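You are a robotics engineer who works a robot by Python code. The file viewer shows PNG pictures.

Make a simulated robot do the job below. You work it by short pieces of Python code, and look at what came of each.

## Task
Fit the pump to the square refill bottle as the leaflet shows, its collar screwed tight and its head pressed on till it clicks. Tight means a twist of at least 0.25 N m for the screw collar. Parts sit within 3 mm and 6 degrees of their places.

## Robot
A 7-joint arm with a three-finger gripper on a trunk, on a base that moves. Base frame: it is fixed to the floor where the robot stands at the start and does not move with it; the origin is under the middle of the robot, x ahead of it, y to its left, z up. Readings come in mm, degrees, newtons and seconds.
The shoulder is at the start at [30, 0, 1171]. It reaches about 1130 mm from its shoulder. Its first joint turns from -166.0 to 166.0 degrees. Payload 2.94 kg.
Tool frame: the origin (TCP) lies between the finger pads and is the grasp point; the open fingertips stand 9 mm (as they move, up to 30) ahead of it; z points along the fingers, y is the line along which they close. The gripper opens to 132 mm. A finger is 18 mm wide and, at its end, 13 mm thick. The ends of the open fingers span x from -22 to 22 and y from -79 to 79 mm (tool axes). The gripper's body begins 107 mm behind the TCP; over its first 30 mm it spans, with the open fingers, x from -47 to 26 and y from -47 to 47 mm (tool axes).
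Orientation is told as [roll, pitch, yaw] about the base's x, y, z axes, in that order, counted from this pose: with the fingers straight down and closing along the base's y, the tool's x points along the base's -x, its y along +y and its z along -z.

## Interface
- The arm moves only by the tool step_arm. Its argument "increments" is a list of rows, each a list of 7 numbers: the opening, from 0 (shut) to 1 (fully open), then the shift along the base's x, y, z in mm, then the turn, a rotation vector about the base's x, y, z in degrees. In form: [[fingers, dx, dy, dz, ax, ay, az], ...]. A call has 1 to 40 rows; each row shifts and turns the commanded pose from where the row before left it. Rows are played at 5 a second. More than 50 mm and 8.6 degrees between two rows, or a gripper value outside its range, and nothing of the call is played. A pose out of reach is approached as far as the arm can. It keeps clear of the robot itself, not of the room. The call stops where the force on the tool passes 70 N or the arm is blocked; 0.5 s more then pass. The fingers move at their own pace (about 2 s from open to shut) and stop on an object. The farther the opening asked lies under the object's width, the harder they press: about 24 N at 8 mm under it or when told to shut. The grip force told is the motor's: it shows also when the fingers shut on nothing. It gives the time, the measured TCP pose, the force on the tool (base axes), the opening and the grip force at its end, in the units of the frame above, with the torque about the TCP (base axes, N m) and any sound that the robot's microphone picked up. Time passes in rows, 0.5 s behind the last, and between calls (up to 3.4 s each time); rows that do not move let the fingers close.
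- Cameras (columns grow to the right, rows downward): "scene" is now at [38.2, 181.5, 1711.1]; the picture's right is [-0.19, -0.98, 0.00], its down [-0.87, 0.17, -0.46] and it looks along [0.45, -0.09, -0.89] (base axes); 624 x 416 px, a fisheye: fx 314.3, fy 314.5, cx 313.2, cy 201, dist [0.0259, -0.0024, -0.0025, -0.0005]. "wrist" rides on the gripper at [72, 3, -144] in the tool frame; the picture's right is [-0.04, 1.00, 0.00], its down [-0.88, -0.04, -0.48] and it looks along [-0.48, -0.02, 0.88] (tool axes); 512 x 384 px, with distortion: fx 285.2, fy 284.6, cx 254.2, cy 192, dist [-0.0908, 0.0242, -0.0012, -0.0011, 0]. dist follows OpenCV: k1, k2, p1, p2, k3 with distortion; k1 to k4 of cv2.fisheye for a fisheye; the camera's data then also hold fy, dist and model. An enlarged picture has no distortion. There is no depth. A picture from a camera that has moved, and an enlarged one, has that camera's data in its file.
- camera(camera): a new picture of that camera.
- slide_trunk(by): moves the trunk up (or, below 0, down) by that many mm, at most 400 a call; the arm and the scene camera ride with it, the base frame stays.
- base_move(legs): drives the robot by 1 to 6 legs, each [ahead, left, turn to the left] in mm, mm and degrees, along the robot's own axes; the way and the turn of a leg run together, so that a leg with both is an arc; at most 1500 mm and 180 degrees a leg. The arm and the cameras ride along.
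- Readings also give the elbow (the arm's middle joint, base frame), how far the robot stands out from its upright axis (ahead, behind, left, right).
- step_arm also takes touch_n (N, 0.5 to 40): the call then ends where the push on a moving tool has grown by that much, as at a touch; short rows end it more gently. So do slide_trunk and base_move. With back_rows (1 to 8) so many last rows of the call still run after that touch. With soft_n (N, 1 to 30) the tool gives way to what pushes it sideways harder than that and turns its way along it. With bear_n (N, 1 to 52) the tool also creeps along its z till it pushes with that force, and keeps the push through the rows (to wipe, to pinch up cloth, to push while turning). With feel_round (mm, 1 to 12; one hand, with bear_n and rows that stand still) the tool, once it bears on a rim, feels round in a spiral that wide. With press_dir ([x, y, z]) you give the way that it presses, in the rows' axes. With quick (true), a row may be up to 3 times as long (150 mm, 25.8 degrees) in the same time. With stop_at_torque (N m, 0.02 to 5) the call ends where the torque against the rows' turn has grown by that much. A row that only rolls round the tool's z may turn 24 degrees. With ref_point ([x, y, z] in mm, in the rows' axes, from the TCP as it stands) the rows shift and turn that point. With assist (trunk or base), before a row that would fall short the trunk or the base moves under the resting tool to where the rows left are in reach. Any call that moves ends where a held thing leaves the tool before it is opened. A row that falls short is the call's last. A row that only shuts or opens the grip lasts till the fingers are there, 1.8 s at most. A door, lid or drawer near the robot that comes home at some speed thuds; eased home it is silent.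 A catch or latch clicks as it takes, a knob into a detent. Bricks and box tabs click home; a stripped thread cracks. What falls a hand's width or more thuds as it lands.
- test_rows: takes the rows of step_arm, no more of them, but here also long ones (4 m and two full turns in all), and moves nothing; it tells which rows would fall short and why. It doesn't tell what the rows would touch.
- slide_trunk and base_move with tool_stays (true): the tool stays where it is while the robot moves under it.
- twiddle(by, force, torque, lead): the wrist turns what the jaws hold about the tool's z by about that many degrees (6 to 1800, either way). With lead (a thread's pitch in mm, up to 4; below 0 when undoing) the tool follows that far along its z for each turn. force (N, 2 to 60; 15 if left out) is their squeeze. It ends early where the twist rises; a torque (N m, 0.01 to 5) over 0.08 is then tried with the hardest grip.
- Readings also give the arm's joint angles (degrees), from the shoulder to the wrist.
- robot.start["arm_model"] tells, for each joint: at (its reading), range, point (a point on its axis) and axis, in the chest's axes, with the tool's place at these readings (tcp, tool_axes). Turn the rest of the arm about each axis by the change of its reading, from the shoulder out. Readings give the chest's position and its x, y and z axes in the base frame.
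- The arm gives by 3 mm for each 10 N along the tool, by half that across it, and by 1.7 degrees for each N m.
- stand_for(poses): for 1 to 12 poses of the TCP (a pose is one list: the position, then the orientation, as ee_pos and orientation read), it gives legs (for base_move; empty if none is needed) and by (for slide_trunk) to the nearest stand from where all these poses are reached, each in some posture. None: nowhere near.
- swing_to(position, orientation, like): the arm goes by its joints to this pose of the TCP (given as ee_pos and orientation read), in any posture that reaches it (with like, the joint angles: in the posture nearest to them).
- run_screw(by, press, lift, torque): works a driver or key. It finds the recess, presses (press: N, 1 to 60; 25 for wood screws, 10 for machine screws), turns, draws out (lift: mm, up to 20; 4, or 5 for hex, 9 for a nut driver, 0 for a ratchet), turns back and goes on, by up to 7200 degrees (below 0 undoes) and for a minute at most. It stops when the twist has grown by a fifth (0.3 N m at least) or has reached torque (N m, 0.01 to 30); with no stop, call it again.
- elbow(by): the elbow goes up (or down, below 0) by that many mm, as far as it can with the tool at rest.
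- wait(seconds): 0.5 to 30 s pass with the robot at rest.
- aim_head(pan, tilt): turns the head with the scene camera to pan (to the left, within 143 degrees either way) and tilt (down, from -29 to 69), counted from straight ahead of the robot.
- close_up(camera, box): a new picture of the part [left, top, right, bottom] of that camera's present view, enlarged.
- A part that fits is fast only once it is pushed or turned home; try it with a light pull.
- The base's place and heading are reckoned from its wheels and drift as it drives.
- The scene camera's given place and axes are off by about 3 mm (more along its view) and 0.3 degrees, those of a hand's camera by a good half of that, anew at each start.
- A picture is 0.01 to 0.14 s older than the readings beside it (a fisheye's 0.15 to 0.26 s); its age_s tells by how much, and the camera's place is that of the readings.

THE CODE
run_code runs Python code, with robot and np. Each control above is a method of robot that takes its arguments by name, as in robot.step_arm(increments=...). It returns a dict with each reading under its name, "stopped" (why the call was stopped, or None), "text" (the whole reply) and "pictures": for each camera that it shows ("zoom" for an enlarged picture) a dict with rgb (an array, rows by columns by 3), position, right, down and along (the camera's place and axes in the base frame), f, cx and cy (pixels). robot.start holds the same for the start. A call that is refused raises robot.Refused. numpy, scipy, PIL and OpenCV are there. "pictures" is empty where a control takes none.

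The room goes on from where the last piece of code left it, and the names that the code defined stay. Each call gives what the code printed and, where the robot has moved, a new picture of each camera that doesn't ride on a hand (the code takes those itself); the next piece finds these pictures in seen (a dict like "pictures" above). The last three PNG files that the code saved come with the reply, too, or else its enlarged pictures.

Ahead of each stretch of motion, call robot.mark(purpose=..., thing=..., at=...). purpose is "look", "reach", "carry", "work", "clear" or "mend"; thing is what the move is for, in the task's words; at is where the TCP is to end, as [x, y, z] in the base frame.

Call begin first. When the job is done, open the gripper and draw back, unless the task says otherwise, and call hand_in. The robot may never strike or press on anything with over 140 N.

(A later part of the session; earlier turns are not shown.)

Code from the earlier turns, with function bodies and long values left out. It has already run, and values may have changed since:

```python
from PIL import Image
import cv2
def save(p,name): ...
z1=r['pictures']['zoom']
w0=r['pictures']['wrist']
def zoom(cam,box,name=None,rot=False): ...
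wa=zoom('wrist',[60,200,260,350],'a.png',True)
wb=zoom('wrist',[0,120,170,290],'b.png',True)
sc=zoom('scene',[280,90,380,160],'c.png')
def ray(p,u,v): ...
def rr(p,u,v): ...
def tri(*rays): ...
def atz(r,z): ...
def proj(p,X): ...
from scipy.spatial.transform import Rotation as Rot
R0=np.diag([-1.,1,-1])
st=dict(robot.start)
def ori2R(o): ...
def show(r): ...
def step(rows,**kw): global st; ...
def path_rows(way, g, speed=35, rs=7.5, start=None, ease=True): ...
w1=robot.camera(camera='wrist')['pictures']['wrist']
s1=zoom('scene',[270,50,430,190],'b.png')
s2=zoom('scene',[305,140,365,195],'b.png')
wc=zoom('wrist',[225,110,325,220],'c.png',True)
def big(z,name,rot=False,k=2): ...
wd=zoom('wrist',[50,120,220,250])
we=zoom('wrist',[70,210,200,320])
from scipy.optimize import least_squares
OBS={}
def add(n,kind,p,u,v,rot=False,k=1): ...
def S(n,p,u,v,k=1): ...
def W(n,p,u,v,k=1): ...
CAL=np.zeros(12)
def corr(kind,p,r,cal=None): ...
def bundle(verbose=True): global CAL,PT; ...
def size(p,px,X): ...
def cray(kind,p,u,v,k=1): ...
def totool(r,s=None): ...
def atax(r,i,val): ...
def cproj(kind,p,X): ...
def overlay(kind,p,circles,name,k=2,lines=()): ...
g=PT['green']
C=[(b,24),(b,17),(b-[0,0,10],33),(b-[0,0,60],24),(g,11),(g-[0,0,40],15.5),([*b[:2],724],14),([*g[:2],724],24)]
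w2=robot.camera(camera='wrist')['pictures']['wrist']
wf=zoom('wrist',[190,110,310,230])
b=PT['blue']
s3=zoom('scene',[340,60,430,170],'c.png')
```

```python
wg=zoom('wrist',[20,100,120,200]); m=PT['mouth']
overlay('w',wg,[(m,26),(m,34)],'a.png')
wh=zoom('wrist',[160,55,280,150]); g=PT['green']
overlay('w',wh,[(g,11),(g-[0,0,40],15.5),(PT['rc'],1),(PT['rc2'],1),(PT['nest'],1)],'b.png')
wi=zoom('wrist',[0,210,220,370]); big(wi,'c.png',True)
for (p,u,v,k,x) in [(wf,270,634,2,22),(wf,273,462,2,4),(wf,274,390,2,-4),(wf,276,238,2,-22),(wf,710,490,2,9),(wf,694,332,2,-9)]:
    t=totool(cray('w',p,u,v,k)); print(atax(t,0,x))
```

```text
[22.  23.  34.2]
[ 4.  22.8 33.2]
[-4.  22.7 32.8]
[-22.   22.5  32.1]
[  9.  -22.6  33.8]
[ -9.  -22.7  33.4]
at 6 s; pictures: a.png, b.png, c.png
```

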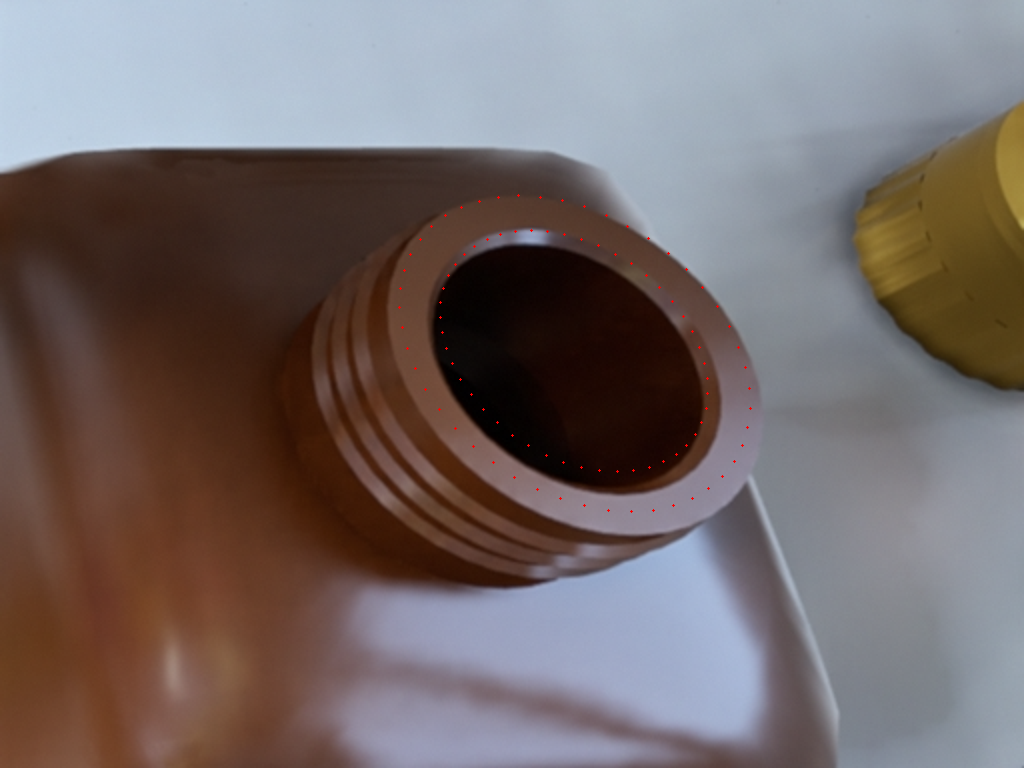

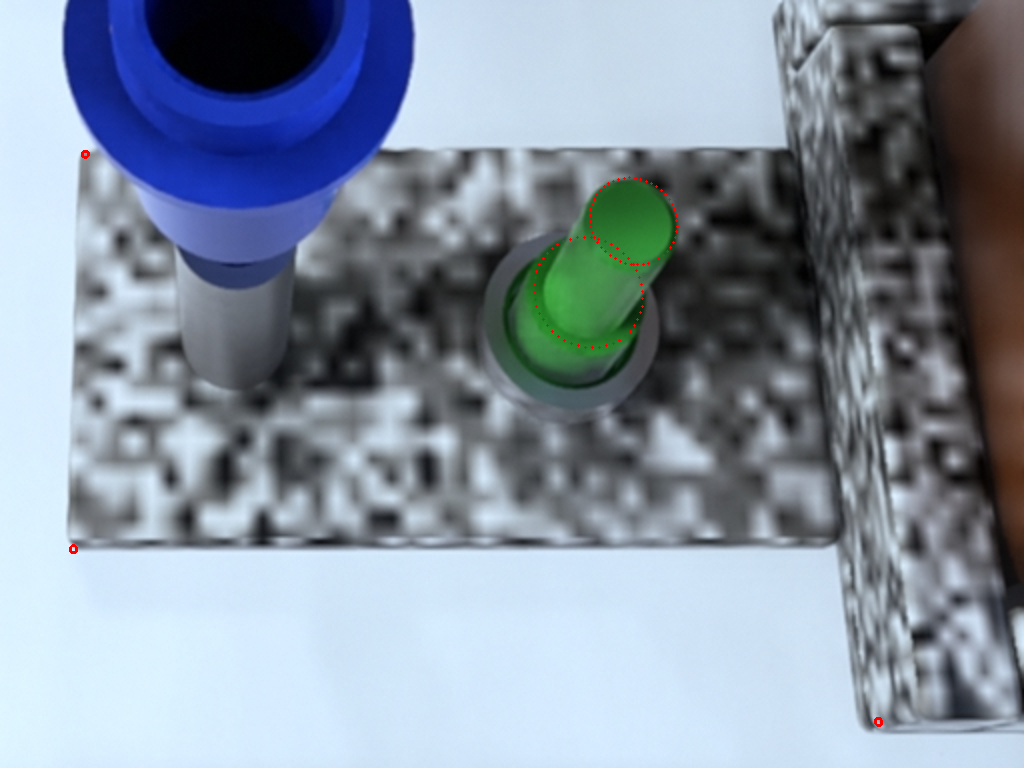

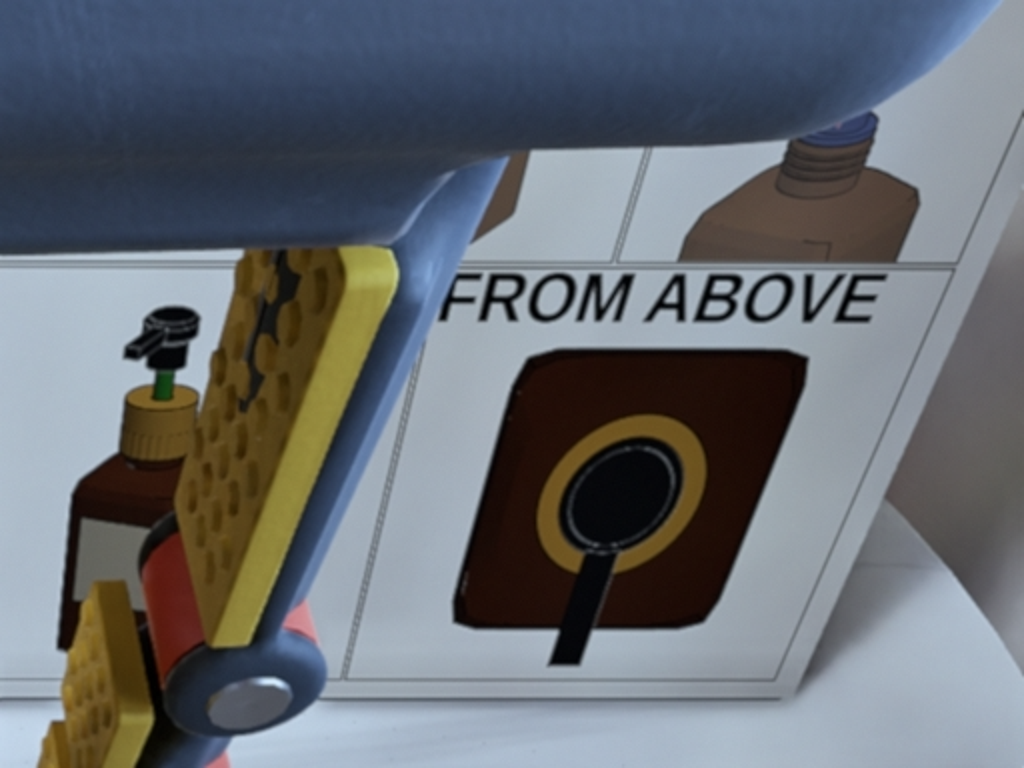

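```python
W('mouth',wg,576,360,2);W('blue',wf,489,510,2);W('green',wh,632,222,2);W('rc',wh,68,546,2);W('rc2',wh,81,151,2);W('spout',wf,465,350,2);W('nest',wh,866,731,2)
S('mouth',s3,264.5,492);S('collar',s3,406.5,431)
bundle()
s4=zoom('scene',[320,125,370,175]); big(s4,'a.png')
R=ori2R(st['orientation']);P=np.array(st['ee_pos'])
overlay('s',s4,[],'a.png',lines=[(P+R@[9,-22,30],P+R@[-9,-22,30]),(P+R@[22,22,30],P+R@[22,35,30])])
overlay('w',wf,[],'b.png',lines=[(P+R@[9,-22,30],P+R@[-9,-22,30]),(P+R@[22,22,30],P+R@[4,22,30]),(P+R@[-22,22,30],P+R@[-4,22,30])])
```

```text
cal [ 2.6   3.38  3.37 -0.32 -0.07  0.12 -0.42  0.71 -0.34  0.21  0.   -0.01] cost 17.118406195085505
blue [576.8 -24.  876.5] [0.1, 0.1, 0.2]
green [590.  -72.1 792.1] [0.1, 0.1, 0.1]
rc [541.   -7.7 721.1] [0.4, 0.5, 0.6, 0.5]
rc2 [597.9   7.2 724.2] [0.6, 0.2, 0.4, 0.5]
head [668.7  49.7 741.2] [1.0, 0.1, 1.1]
spout [ 6.547e+02 -2.000e-01  7.430e+02] [0.6, 1.4, 0.8, 0.8]
tube [576.5 -23.7 791. ] [0.2, 0.2]
mouth [ 615.9 -165.2  875.6] [0.4, 0.5, 0.8, 0.7]
collar [ 742.8 -345.1  744.4] [0.9, 0.1, 0.5, 0.4]
lBL [718.  107.5 723.9] [0.3, 0.3]
lx [814.7  18.9 841.1] [0.1, 0.2, 0.1]
lb2 [ 789.4 -143.9  728.7] [0.4, 0.5, 0.1]
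lb1 [752.3   2.8 725. ] [0.7, 0.6, 0.2]
lf [ 854.1 -126.7  840.4] [0.4, 0.3, 0.3]
nest [ 547.8 -126.9  717.7] [0.3, 1.0, 0.9, 1.2]
at 6 s; pictures: a.png, b.png
```

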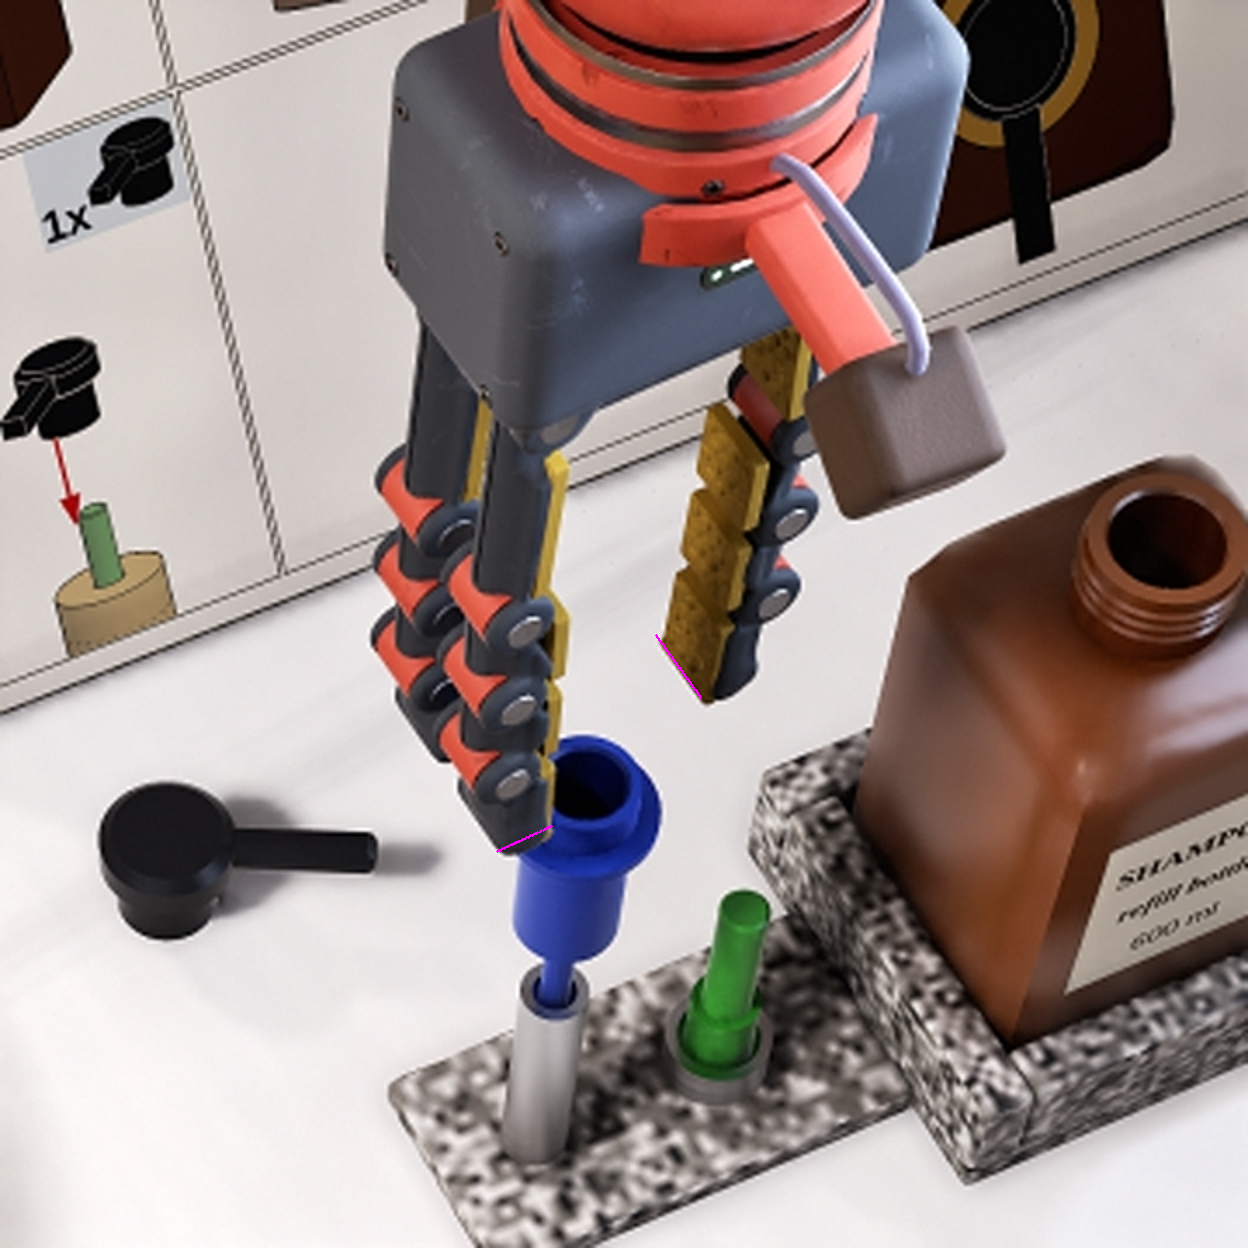

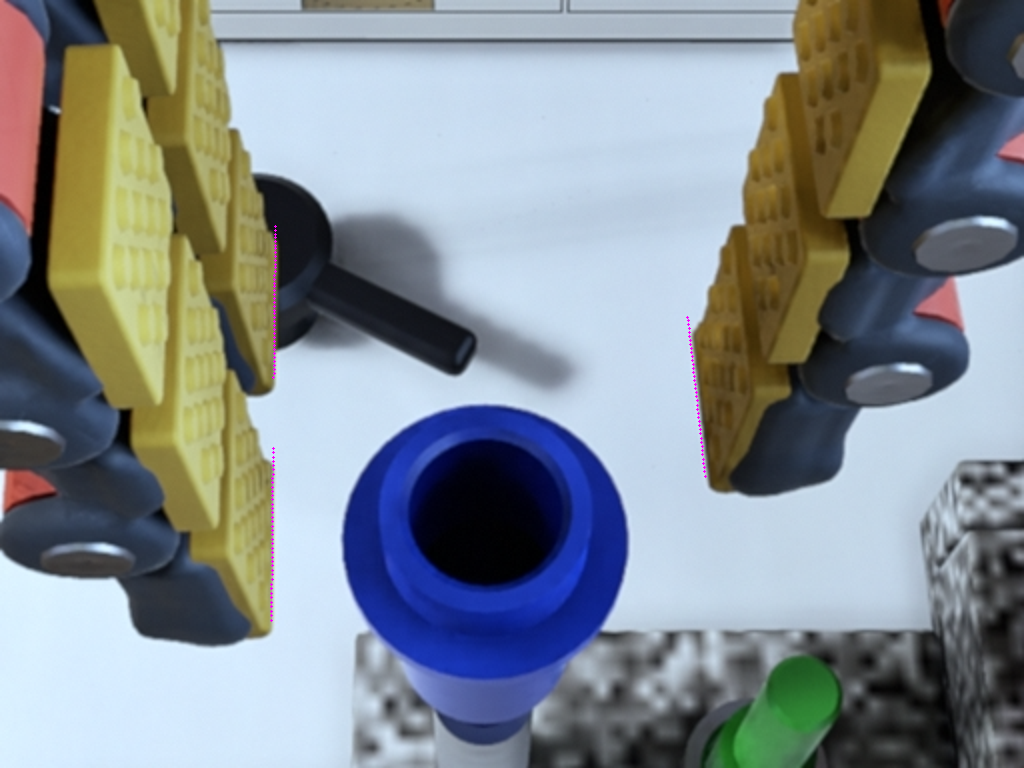

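```python
for p,s in [(w0,robot.start),(w1,{'ee_pos':[517.1,-82.0,1022.3],'orientation':[0.2,0,16.8]}),(w2,st)]:
    R=ori2R(s['orientation']); print((R.T@(p['position']-np.array(s['ee_pos']))).round(2),(R.T@p['along']).round(4),(R.T@p['right']).round(4))
print({k:v for k,v in wf.items() if k!='rgb'})
print(st['text'])
```

```text
[  73.25    2.1  -143.58] [-0.475  -0.0191  0.8797] [-0.0429  0.9991 -0.0015]
[  72.04    3.03 -143.39] [-0.4745 -0.0203  0.88  ] [-4.180e-02  9.991e-01  6.000e-04]
[  73.93    4.08 -142.78] [-0.4739 -0.0227  0.8802] [-4.620e-02  9.989e-01  9.000e-04]
{'position': array([ 508.3,  -40.6, 1072.9]), 'right': array([-0.2546,  0.967 , -0.0027]), 'down': array([0.8517, 0.2255, 0.4731]), 'along': array([ 0.458 ,  0.1181, -0.881 ]), 'f': 902.2, 'cx': 269.2, 'cy': 262.6, 'age_s': 0.108}
clock: 5.5
ee_pos: [579.9, -22.7, 930.0]
orientation: [-0.1, 0.1, 17.4]
force: [0.0, -0.3, 0.1]
moment: [0.0, 0.02, 0.05]
grip_width: 43.9
gripper_force: 0.0
joint angles: [2.4, 15.7, 33.7, 92.6, -0.1, 37.9, -19.6]
elbow: [285.9, -10.3, 1501.4]
joints allow a turn about the tool's z of: [190.0, -150.0]
trunk travel left (down, up): [-235.0, 305.0]
robot x, y, heading: [-1.1, -1.6, -0.1]
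stands out: [633.0, 270.0, 275.0, 270.0]
chest position: [5.7, 1.1, 1169.7]
chest axes: [[1.0, 0.0, -0.0047], [0.0, 1.0, -0.0007], [0.0047, 0.0007, 1.0]]
head pan, tilt: [-10.8, 62.6]
at 6 s; pictures: none, as the robot has not moved
```

```python
CT=np.array([72.3,3.0,-143.6]); al=np.array([-0.4745,-0.0207,0.88]);al/=np.linalg.norm(al); ri=np.array([-0.0436,0.999,0]); ri-=al*(ri@al); ri/=np.linalg.norm(ri)
CB=np.array([ri,np.cross(al,ri),al]).T
SAMP=[]
def pose_of(p):
    B=np.array([p['right'],p['down'],p['along']]).T; R=Rot.from_matrix(B@CB.T).as_matrix()
    return {'ee_pos':p['position']-R@CT,'orientation':Rot.from_matrix(R@R0.T).as_euler('xyz',degrees=True)}
def sync(r):
    global st,wp
    wp=robot.camera(camera='wrist')['pictures']['wrist']; q=pose_of(wp)
    SAMP.append((r['ee_pos'],r['orientation'],q))
    st=dict(r); st.update(q); print('   cam pose',q['ee_pos'].round(1),q['orientation'].round(2))
def step(rows,**kw):
    r=robot.step_arm(increments=[list(map(float,x)) for x in rows],**kw); show(r); sync(r); return r
sync(st)
for (p,u,v,k,x) in [(wf,270,634,2,22),(wf,273,462,2,4),(wf,274,390,2,-4),(wf,276,238,2,-22),(wf,710,490,2,9),(wf,694,332,2,-9)]:
    t=totool(cray('w',p,u,v,k)); print(atax(t,0,x))
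b=PT['blue']; tgt=[b[0],b[1],b[2]-8.5+30]
robot.mark(purpose='reach',thing='pump body',at=tgt)
r=step(path_rows([(tgt,[0,0,17])],44/132,speed=15)+[[0,0,0,0,0,0,0]]*3)
wj=zoom('wrist',[190,110,310,230]); big(wj,'a.png',True)
s5=zoom('scene',[320,130,370,185],'b.png')
```

```text
cam pose [578.  -22.5 929.1] [-0.15  0.13 17.25]
[22.  21.2 28.2]
[ 4.  21.2 28.8]
[-4.  21.2 28.8]
[-22.   21.2  28.8]
[  9.  -23.   28.6]
[ -9.  -23.3  29.3]
{'clock': 8.2, 'stopped': None, 'ee_pos': [578.0, -24.6, 898.8], 'orientation': [0.1, 0.0, 16.7], 'force': [-0.7, -0.4, 3.1], 'moment': [0.02, 0.05, 0.01], 'grip_width': 23.4, 'gripper_force': 23.8, 'joint angles': [2.8, 18.0, 35.1, 91.9, 0.3, 34.8, -19.9]}
  | mean force: [-0.18, 0.38, 2.9]
  | joints allow a turn about the tool's z of: [190.0, -150.0]
   cam pose [578.2 -25.7 898.9] [ 0.07 -0.1  16.92]
at 8 s; pictures: scene, a.png, b.png
```

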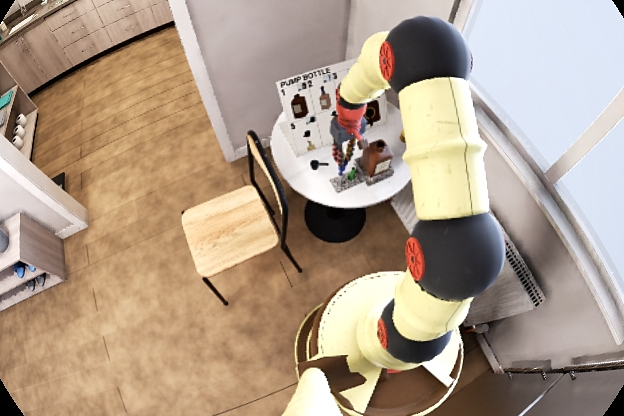

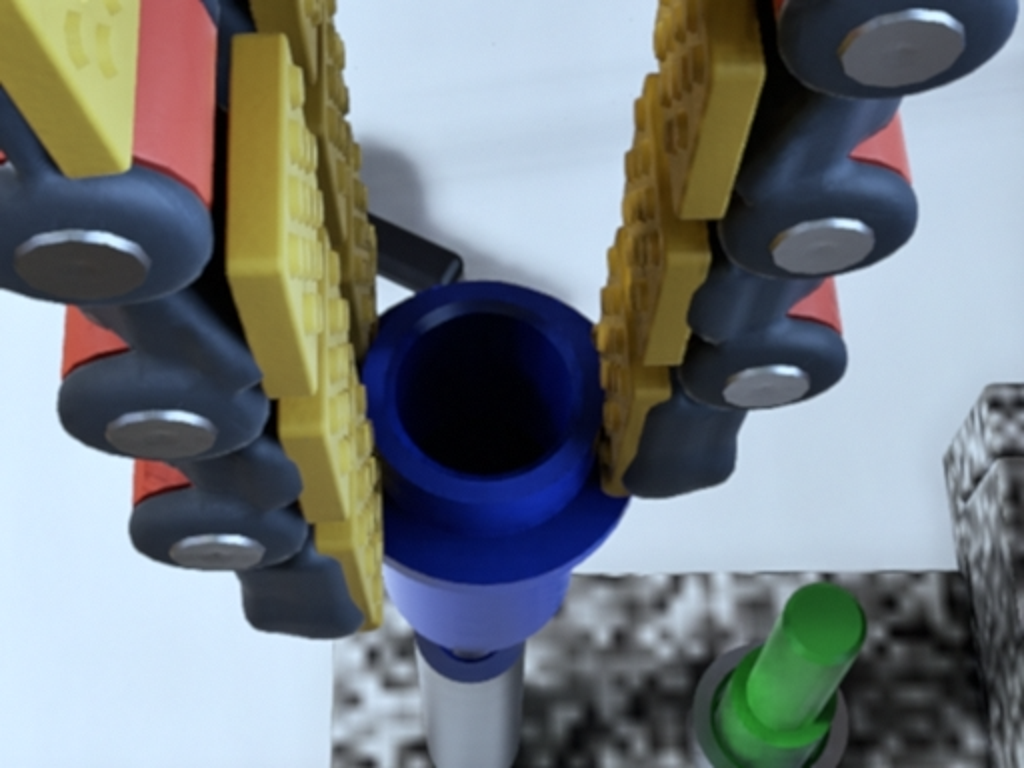

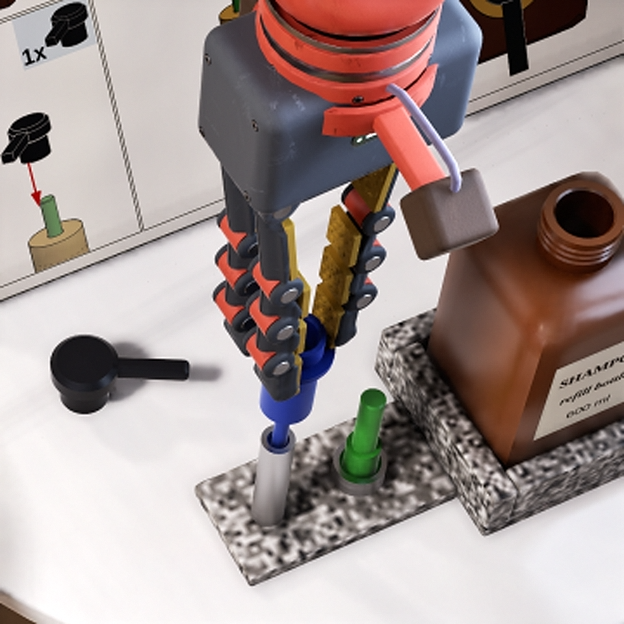

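```python
m=PT['mouth']
robot.mark(purpose='carry',thing='pump body',at=[m[0],m[1],910])
r=step(path_rows([([577.3,-24.5,1010],[0,0,17]),([580,-33,1050],[0,0,17]),([588,-65,1076],[0,0,17]),([m[0],m[1],1074],[0,0,17])],0,speed=28))
big(wp,'a.png',True)
wk=zoom('wrist',[200,90,300,190]); overlay('w',wk,[(m,27.5),(m,36.5)],'b.png')
s6=zoom('scene',[350,90,430,170]); big(s6,'c.png')
```

```text
{'clock': 11.7, 'stopped': None, 'ee_pos': [614.8, -163.5, 1073.0], 'orientation': [0.1, 0.0, 16.7], 'force': [-0.5, -0.1, -0.4], 'moment': [0.0, 0.01, 0.0], 'grip_width': 23.4, 'gripper_force': 23.8, 'joint angles': [15.8, 15.2, 24.0, 83.6, 0.2, 57.0, -32.8]}
  | joints allow a turn about the tool's z of: [200.0, -140.0]
   cam pose [ 614.6 -163.9 1074.4] [ 0.06  0.02 16.83]
at 12 s; pictures: scene, a.png, b.png, c.png
```

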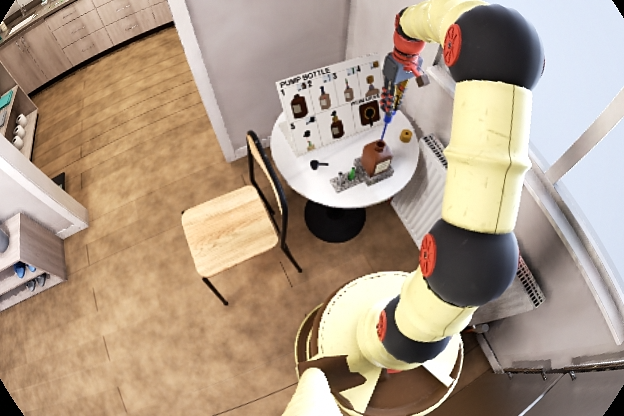

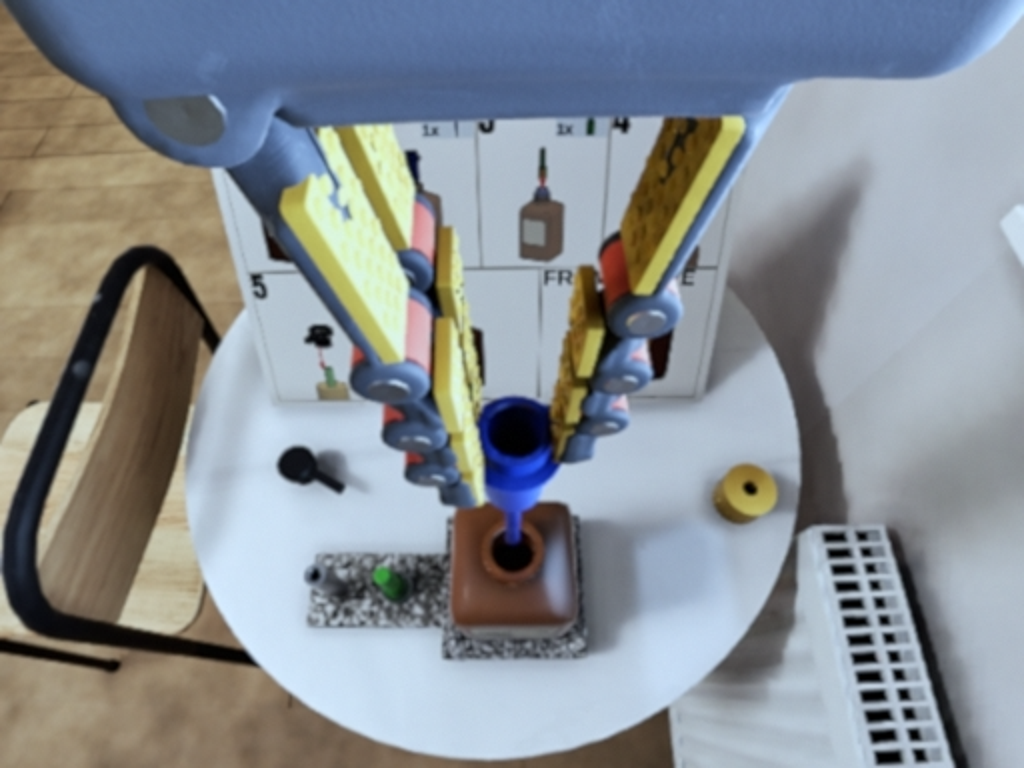

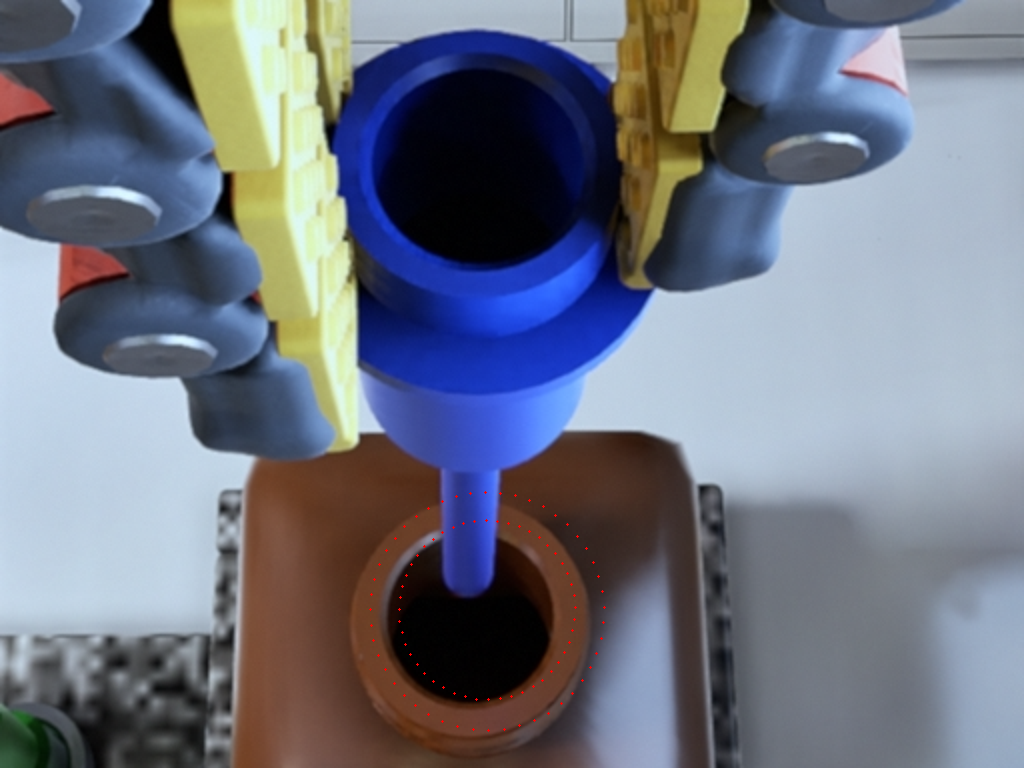

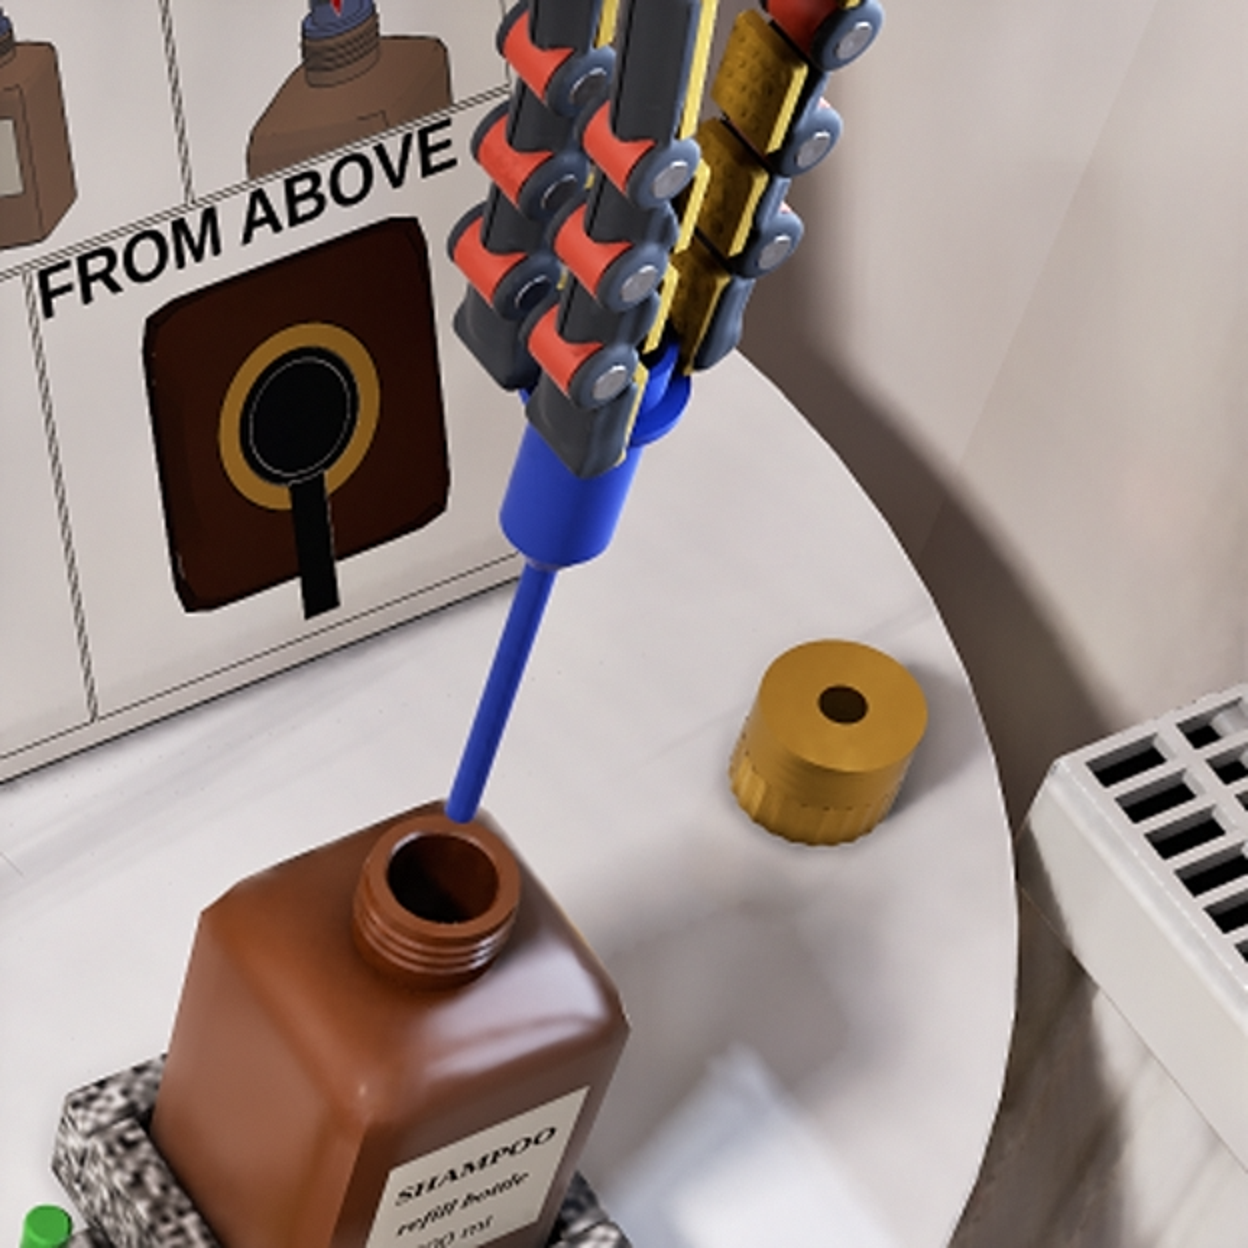

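```python
print(atax(totool(cray('w',wk,479,168,2)),2,22.4),atax(totool(cray('w',wk,468,575,2)),2,175),atax(totool(cray('w',wk,470,615,2)),2,1074.4-874))
s7=zoom('scene',[330,55,390,110],'a.png')
wl=zoom('wrist',[105,105,175,175]); big(wl,'b.png',True)
wm=zoom('wrist',[280,60,390,170]); big(wm,'c.png',True)
wn=zoom('wrist',[205,45,305,145])
```

```text
[ 0.3 -0.6 22.4] [ -0.8   1.  175. ] [ -0.3   0.8 200.4]
at 12 s; pictures: a.png, b.png, c.png
```

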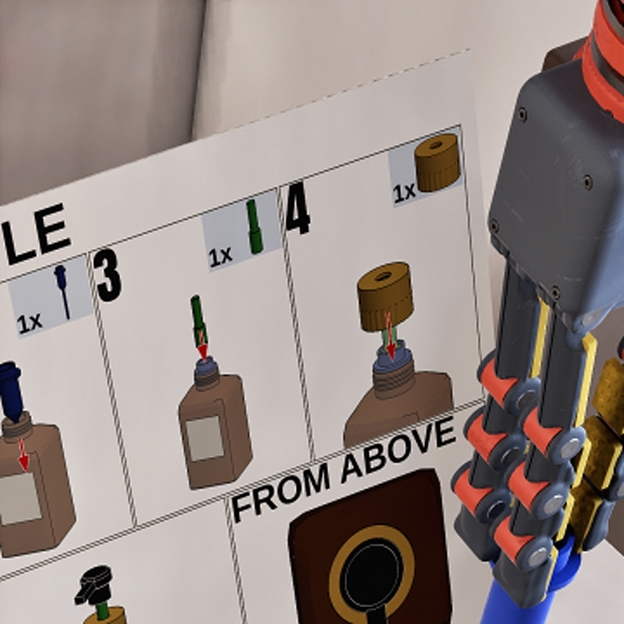

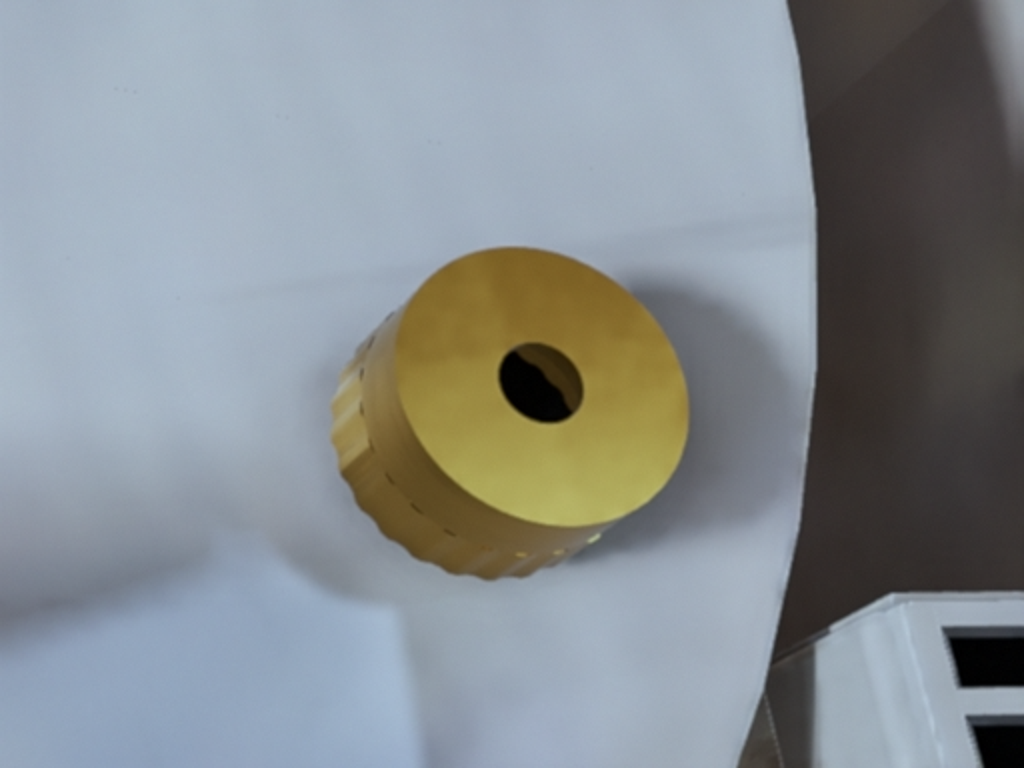

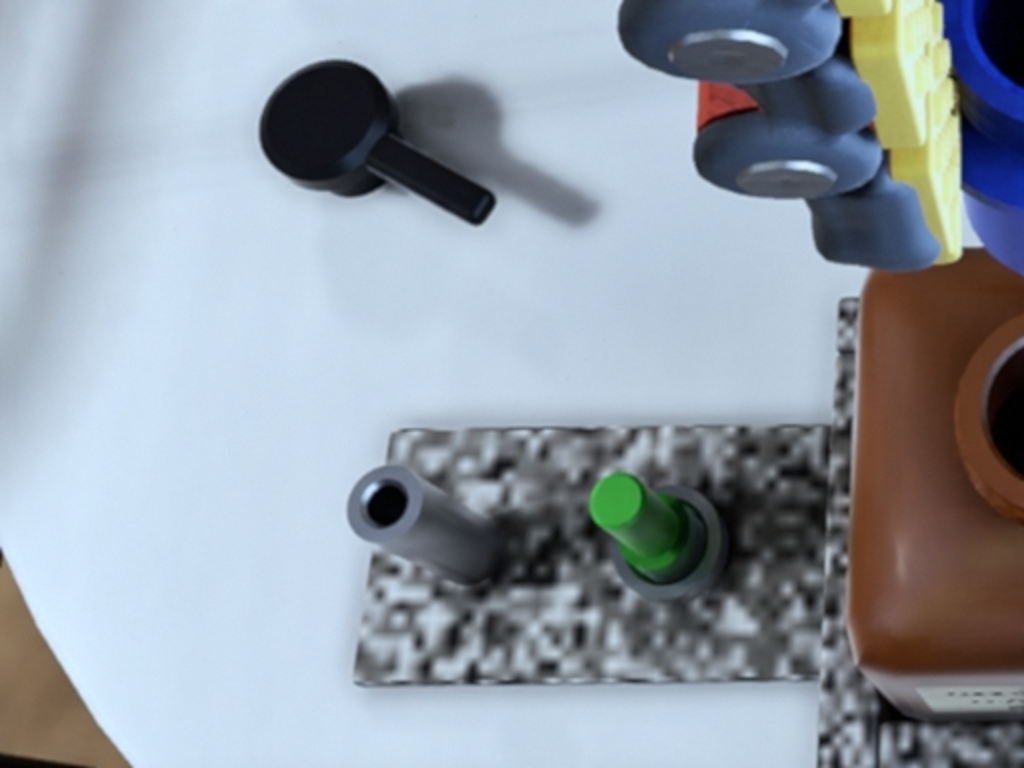

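```python
W('mouth',wk,470,615,2);W('collar',wl,541,383,2);W('green',wm,616,501,2);W('tube',wm,384,504,2);W('head',wm,324,116,2);W('rc',wm,354,685,2);W('rc2',wm,393,431,2);W('spout',wm,485,205,2)
S('mouth',s6,443,879,2);S('collar',s6,843,704,2)
from scipy.sparse import lil_matrix
def bundle(verbose=True):
    global CAL,PT,VE
    names=[n for n in OBS if len(OBS[n])>1]
    key=lambda k,p:(k,)+tuple(np.round(p['position'],1))
    views=sorted({key(o[0],o[1]) for n in names for o in OBS[n]}); nv=len(views)
    x0=np.r_[CAL,np.zeros(6*nv),np.concatenate([tri(*[o[2] for o in OBS[n]])[0] for n in names])]
    sig=np.r_[[3,3,5,.3,.3,.3,1.7,1.7,2.5,.2,.2,.2],np.tile([.7,.7,.7,.08,.08,.08],nv)]; m0=12+6*nv
    def f(x):
        res=list(x[:m0]/sig)
        for i,n in enumerate(names):
            X=x[m0+3*i:m0+3+3*i]
            for kind,p,r in OBS[n]:
                j=views.index(key(kind,p)); e=x[12+6*j:18+6*j]
                o,d=corr(kind,p,r,x[:12]+np.r_[e,e]); D=np.linalg.norm(X-o)
                wgt=3 if n in('spout','nest','rc','rc2','head') else 1
                res+=list(np.cross(X-o,d)/(wgt*(0.4 if kind=='s' else 0.15+D*0.0006)))
        return np.array(res)
    s=least_squares(f,x0); CAL=s.x[:12]; PT={n:s.x[m0+3*i:m0+3+3*i] for i,n in enumerate(names)}
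    print('cal',CAL.round(2),'cost',s.cost)
    for j,v in enumerate(views): print(v[0],np.array(v[1:]),s.x[12+6*j:18+6*j].round(2))
    for n in names: print(n,PT[n].round(1))
bundle()
robot.mark(purpose='carry',thing='pump body',at=[614.7,-163.3,910])
r=step(path_rows([([614.7,-163.3,960],[0,0,17])],0,speed=22),touch_n=None) if False else step(path_rows([([614.7,-163.3,960],[0,0,17])],0,speed=22))
wo=zoom('wrist',[210,100,300,190]); big(wo,'a.png',True)
s8=zoom('scene',[355,115,410,170]); big(s8,'b.png')
```

```text
cal [ 1.39  2.96  7.15 -0.21  0.03  0.16 -0.08  1.3  -1.36  0.11 -0.11  0.  ] cost 15.652216940155153
s [  38.2  181.5 1711.1] [-0.16  0.07  0.14  0.   -0.01  0.06]
s [  39.   178.7 1711.4] [ 0.1   0.15  0.01 -0.01 -0.01 -0.06]
s [  40.6  177.5 1711.5] [ 0.05 -0.18 -0.01  0.01  0.    0.02]
s [  40.6  179.3 1711.3] [ 0.08  0.12 -0.   -0.02  0.02  0.  ]
w [ 394.3  178.3 1197. ] [-0.15 -0.08 -0.16  0.01 -0.01  0.01]
w [ 447.4 -100.4 1165.7] [ 0.38  0.03 -0.24  0.01  0.03  0.04]
w [ 508.3  -40.6 1072.9] [ 0.22  0.11  0.27  0.01 -0.01 -0.03]
w [ 544.6 -182.1 1218. ] [-0.47  0.16  0.02 -0.02 -0.03 -0.02]
blue [576.8 -23.9 879.3]
green [589.9 -71.8 795.5]
rc [541.5  -7.9 724.6]
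rc2 [598.4   6.8 727.1]
head [667.5  49.3 745.9]
spout [ 6.548e+02 -5.000e-01  7.460e+02]
tube [576.7 -23.7 794.1]
mouth [ 614.9 -164.   879.2]
collar [ 740.6 -343.1  750. ]
lBL [720.4 106.1 723.8]
lx [813.5  18.2 844.5]
lb2 [ 787.9 -143.7  733.1]
lb1 [751.5   2.2 729.1]
lf [ 852.5 -126.4  844.1]
nest [ 548.  -126.4  721.4]
{'clock': 13.4, 'stopped': None, 'ee_pos': [615.6, -163.6, 958.0], 'orientation': [0.1, -0.4, 17.3], 'force': [-0.5, -0.8, -0.4], 'moment': [0.03, -0.02, -0.02], 'grip_width': 23.4, 'gripper_force': 24.3, 'joint angles': [15.9, 20.8, 29.5, 84.4, 0.4, 44.9, -33.4]}
  | joints allow a turn about the tool's z of: [200.0, -140.0]
   cam pose [ 614.7 -163.   958. ] [ 0.   -0.35 17.24]
at 13 s; pictures: scene, a.png, b.png
```

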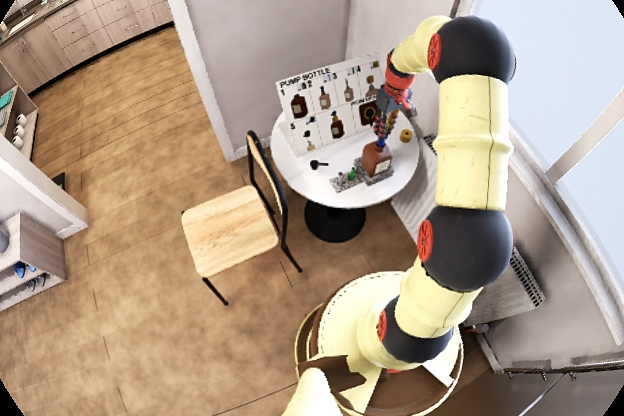

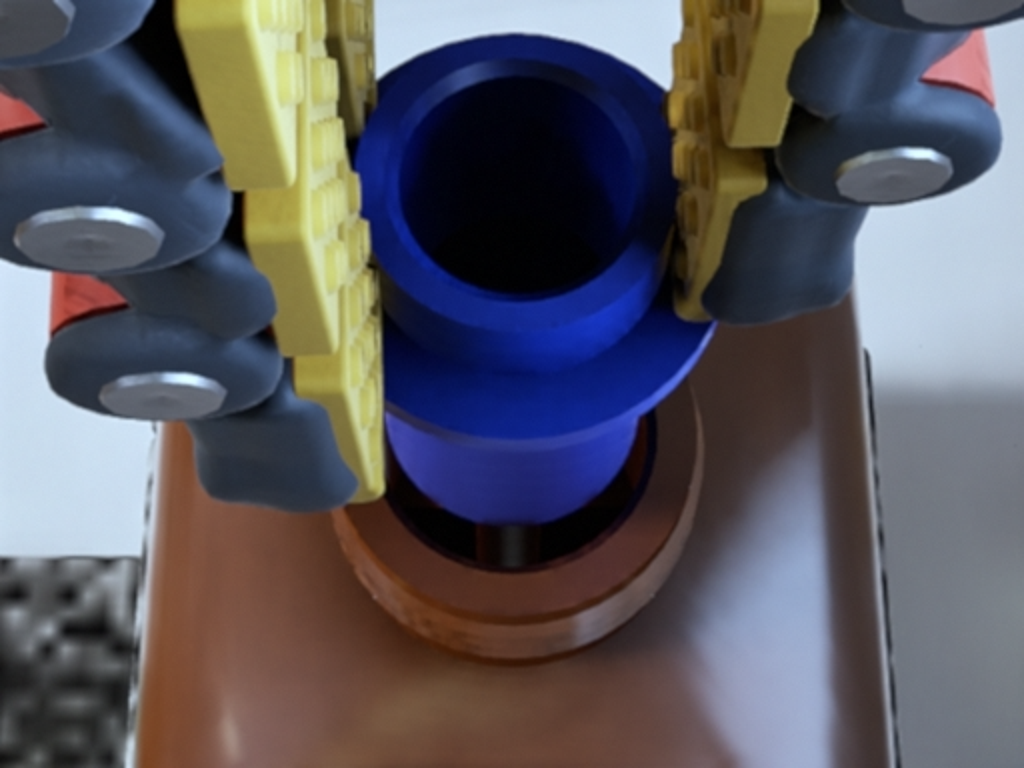

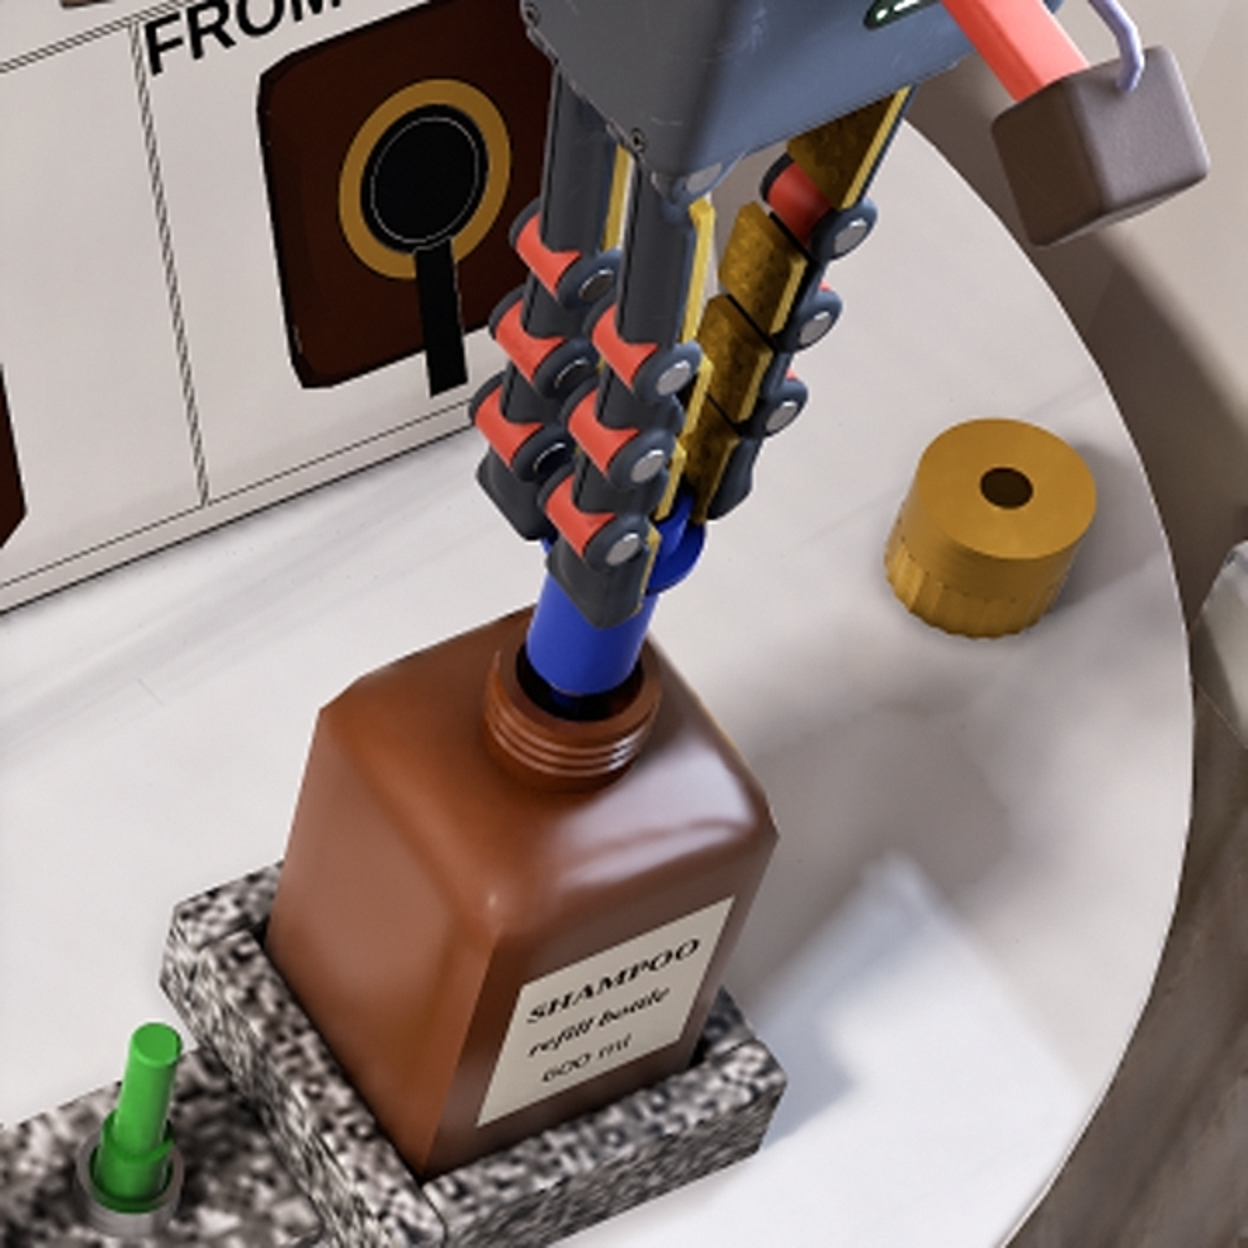

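```python
m=PT['mouth'];R=ori2R(st['orientation']);P=st['ee_pos']
t=atax(totool(cray('w',wo,519,181,2)),2,20.5);print(t)
C=[(m,26),(m,36),(P+R@[t[0],t[1]+.4,72],23.5),(P+R@t,24)]
print(C)
overlay('w',wo,C,'a.png');overlay('s',s8,C,'b.png')
```

```text
[-0.3 -0.6 20.5]
[(array([ 614.8745138 , -163.99203608,  879.18662052]), 26), (array([ 614.8745138 , -163.99203608,  879.18662052]), 36), (array([ 615.43299642, -162.94164428,  886.04481683]), 23.5), (array([ 615.2533208 , -163.4179562 ,  937.54385414]), 24)]
at 13 s; pictures: a.png, b.png
```

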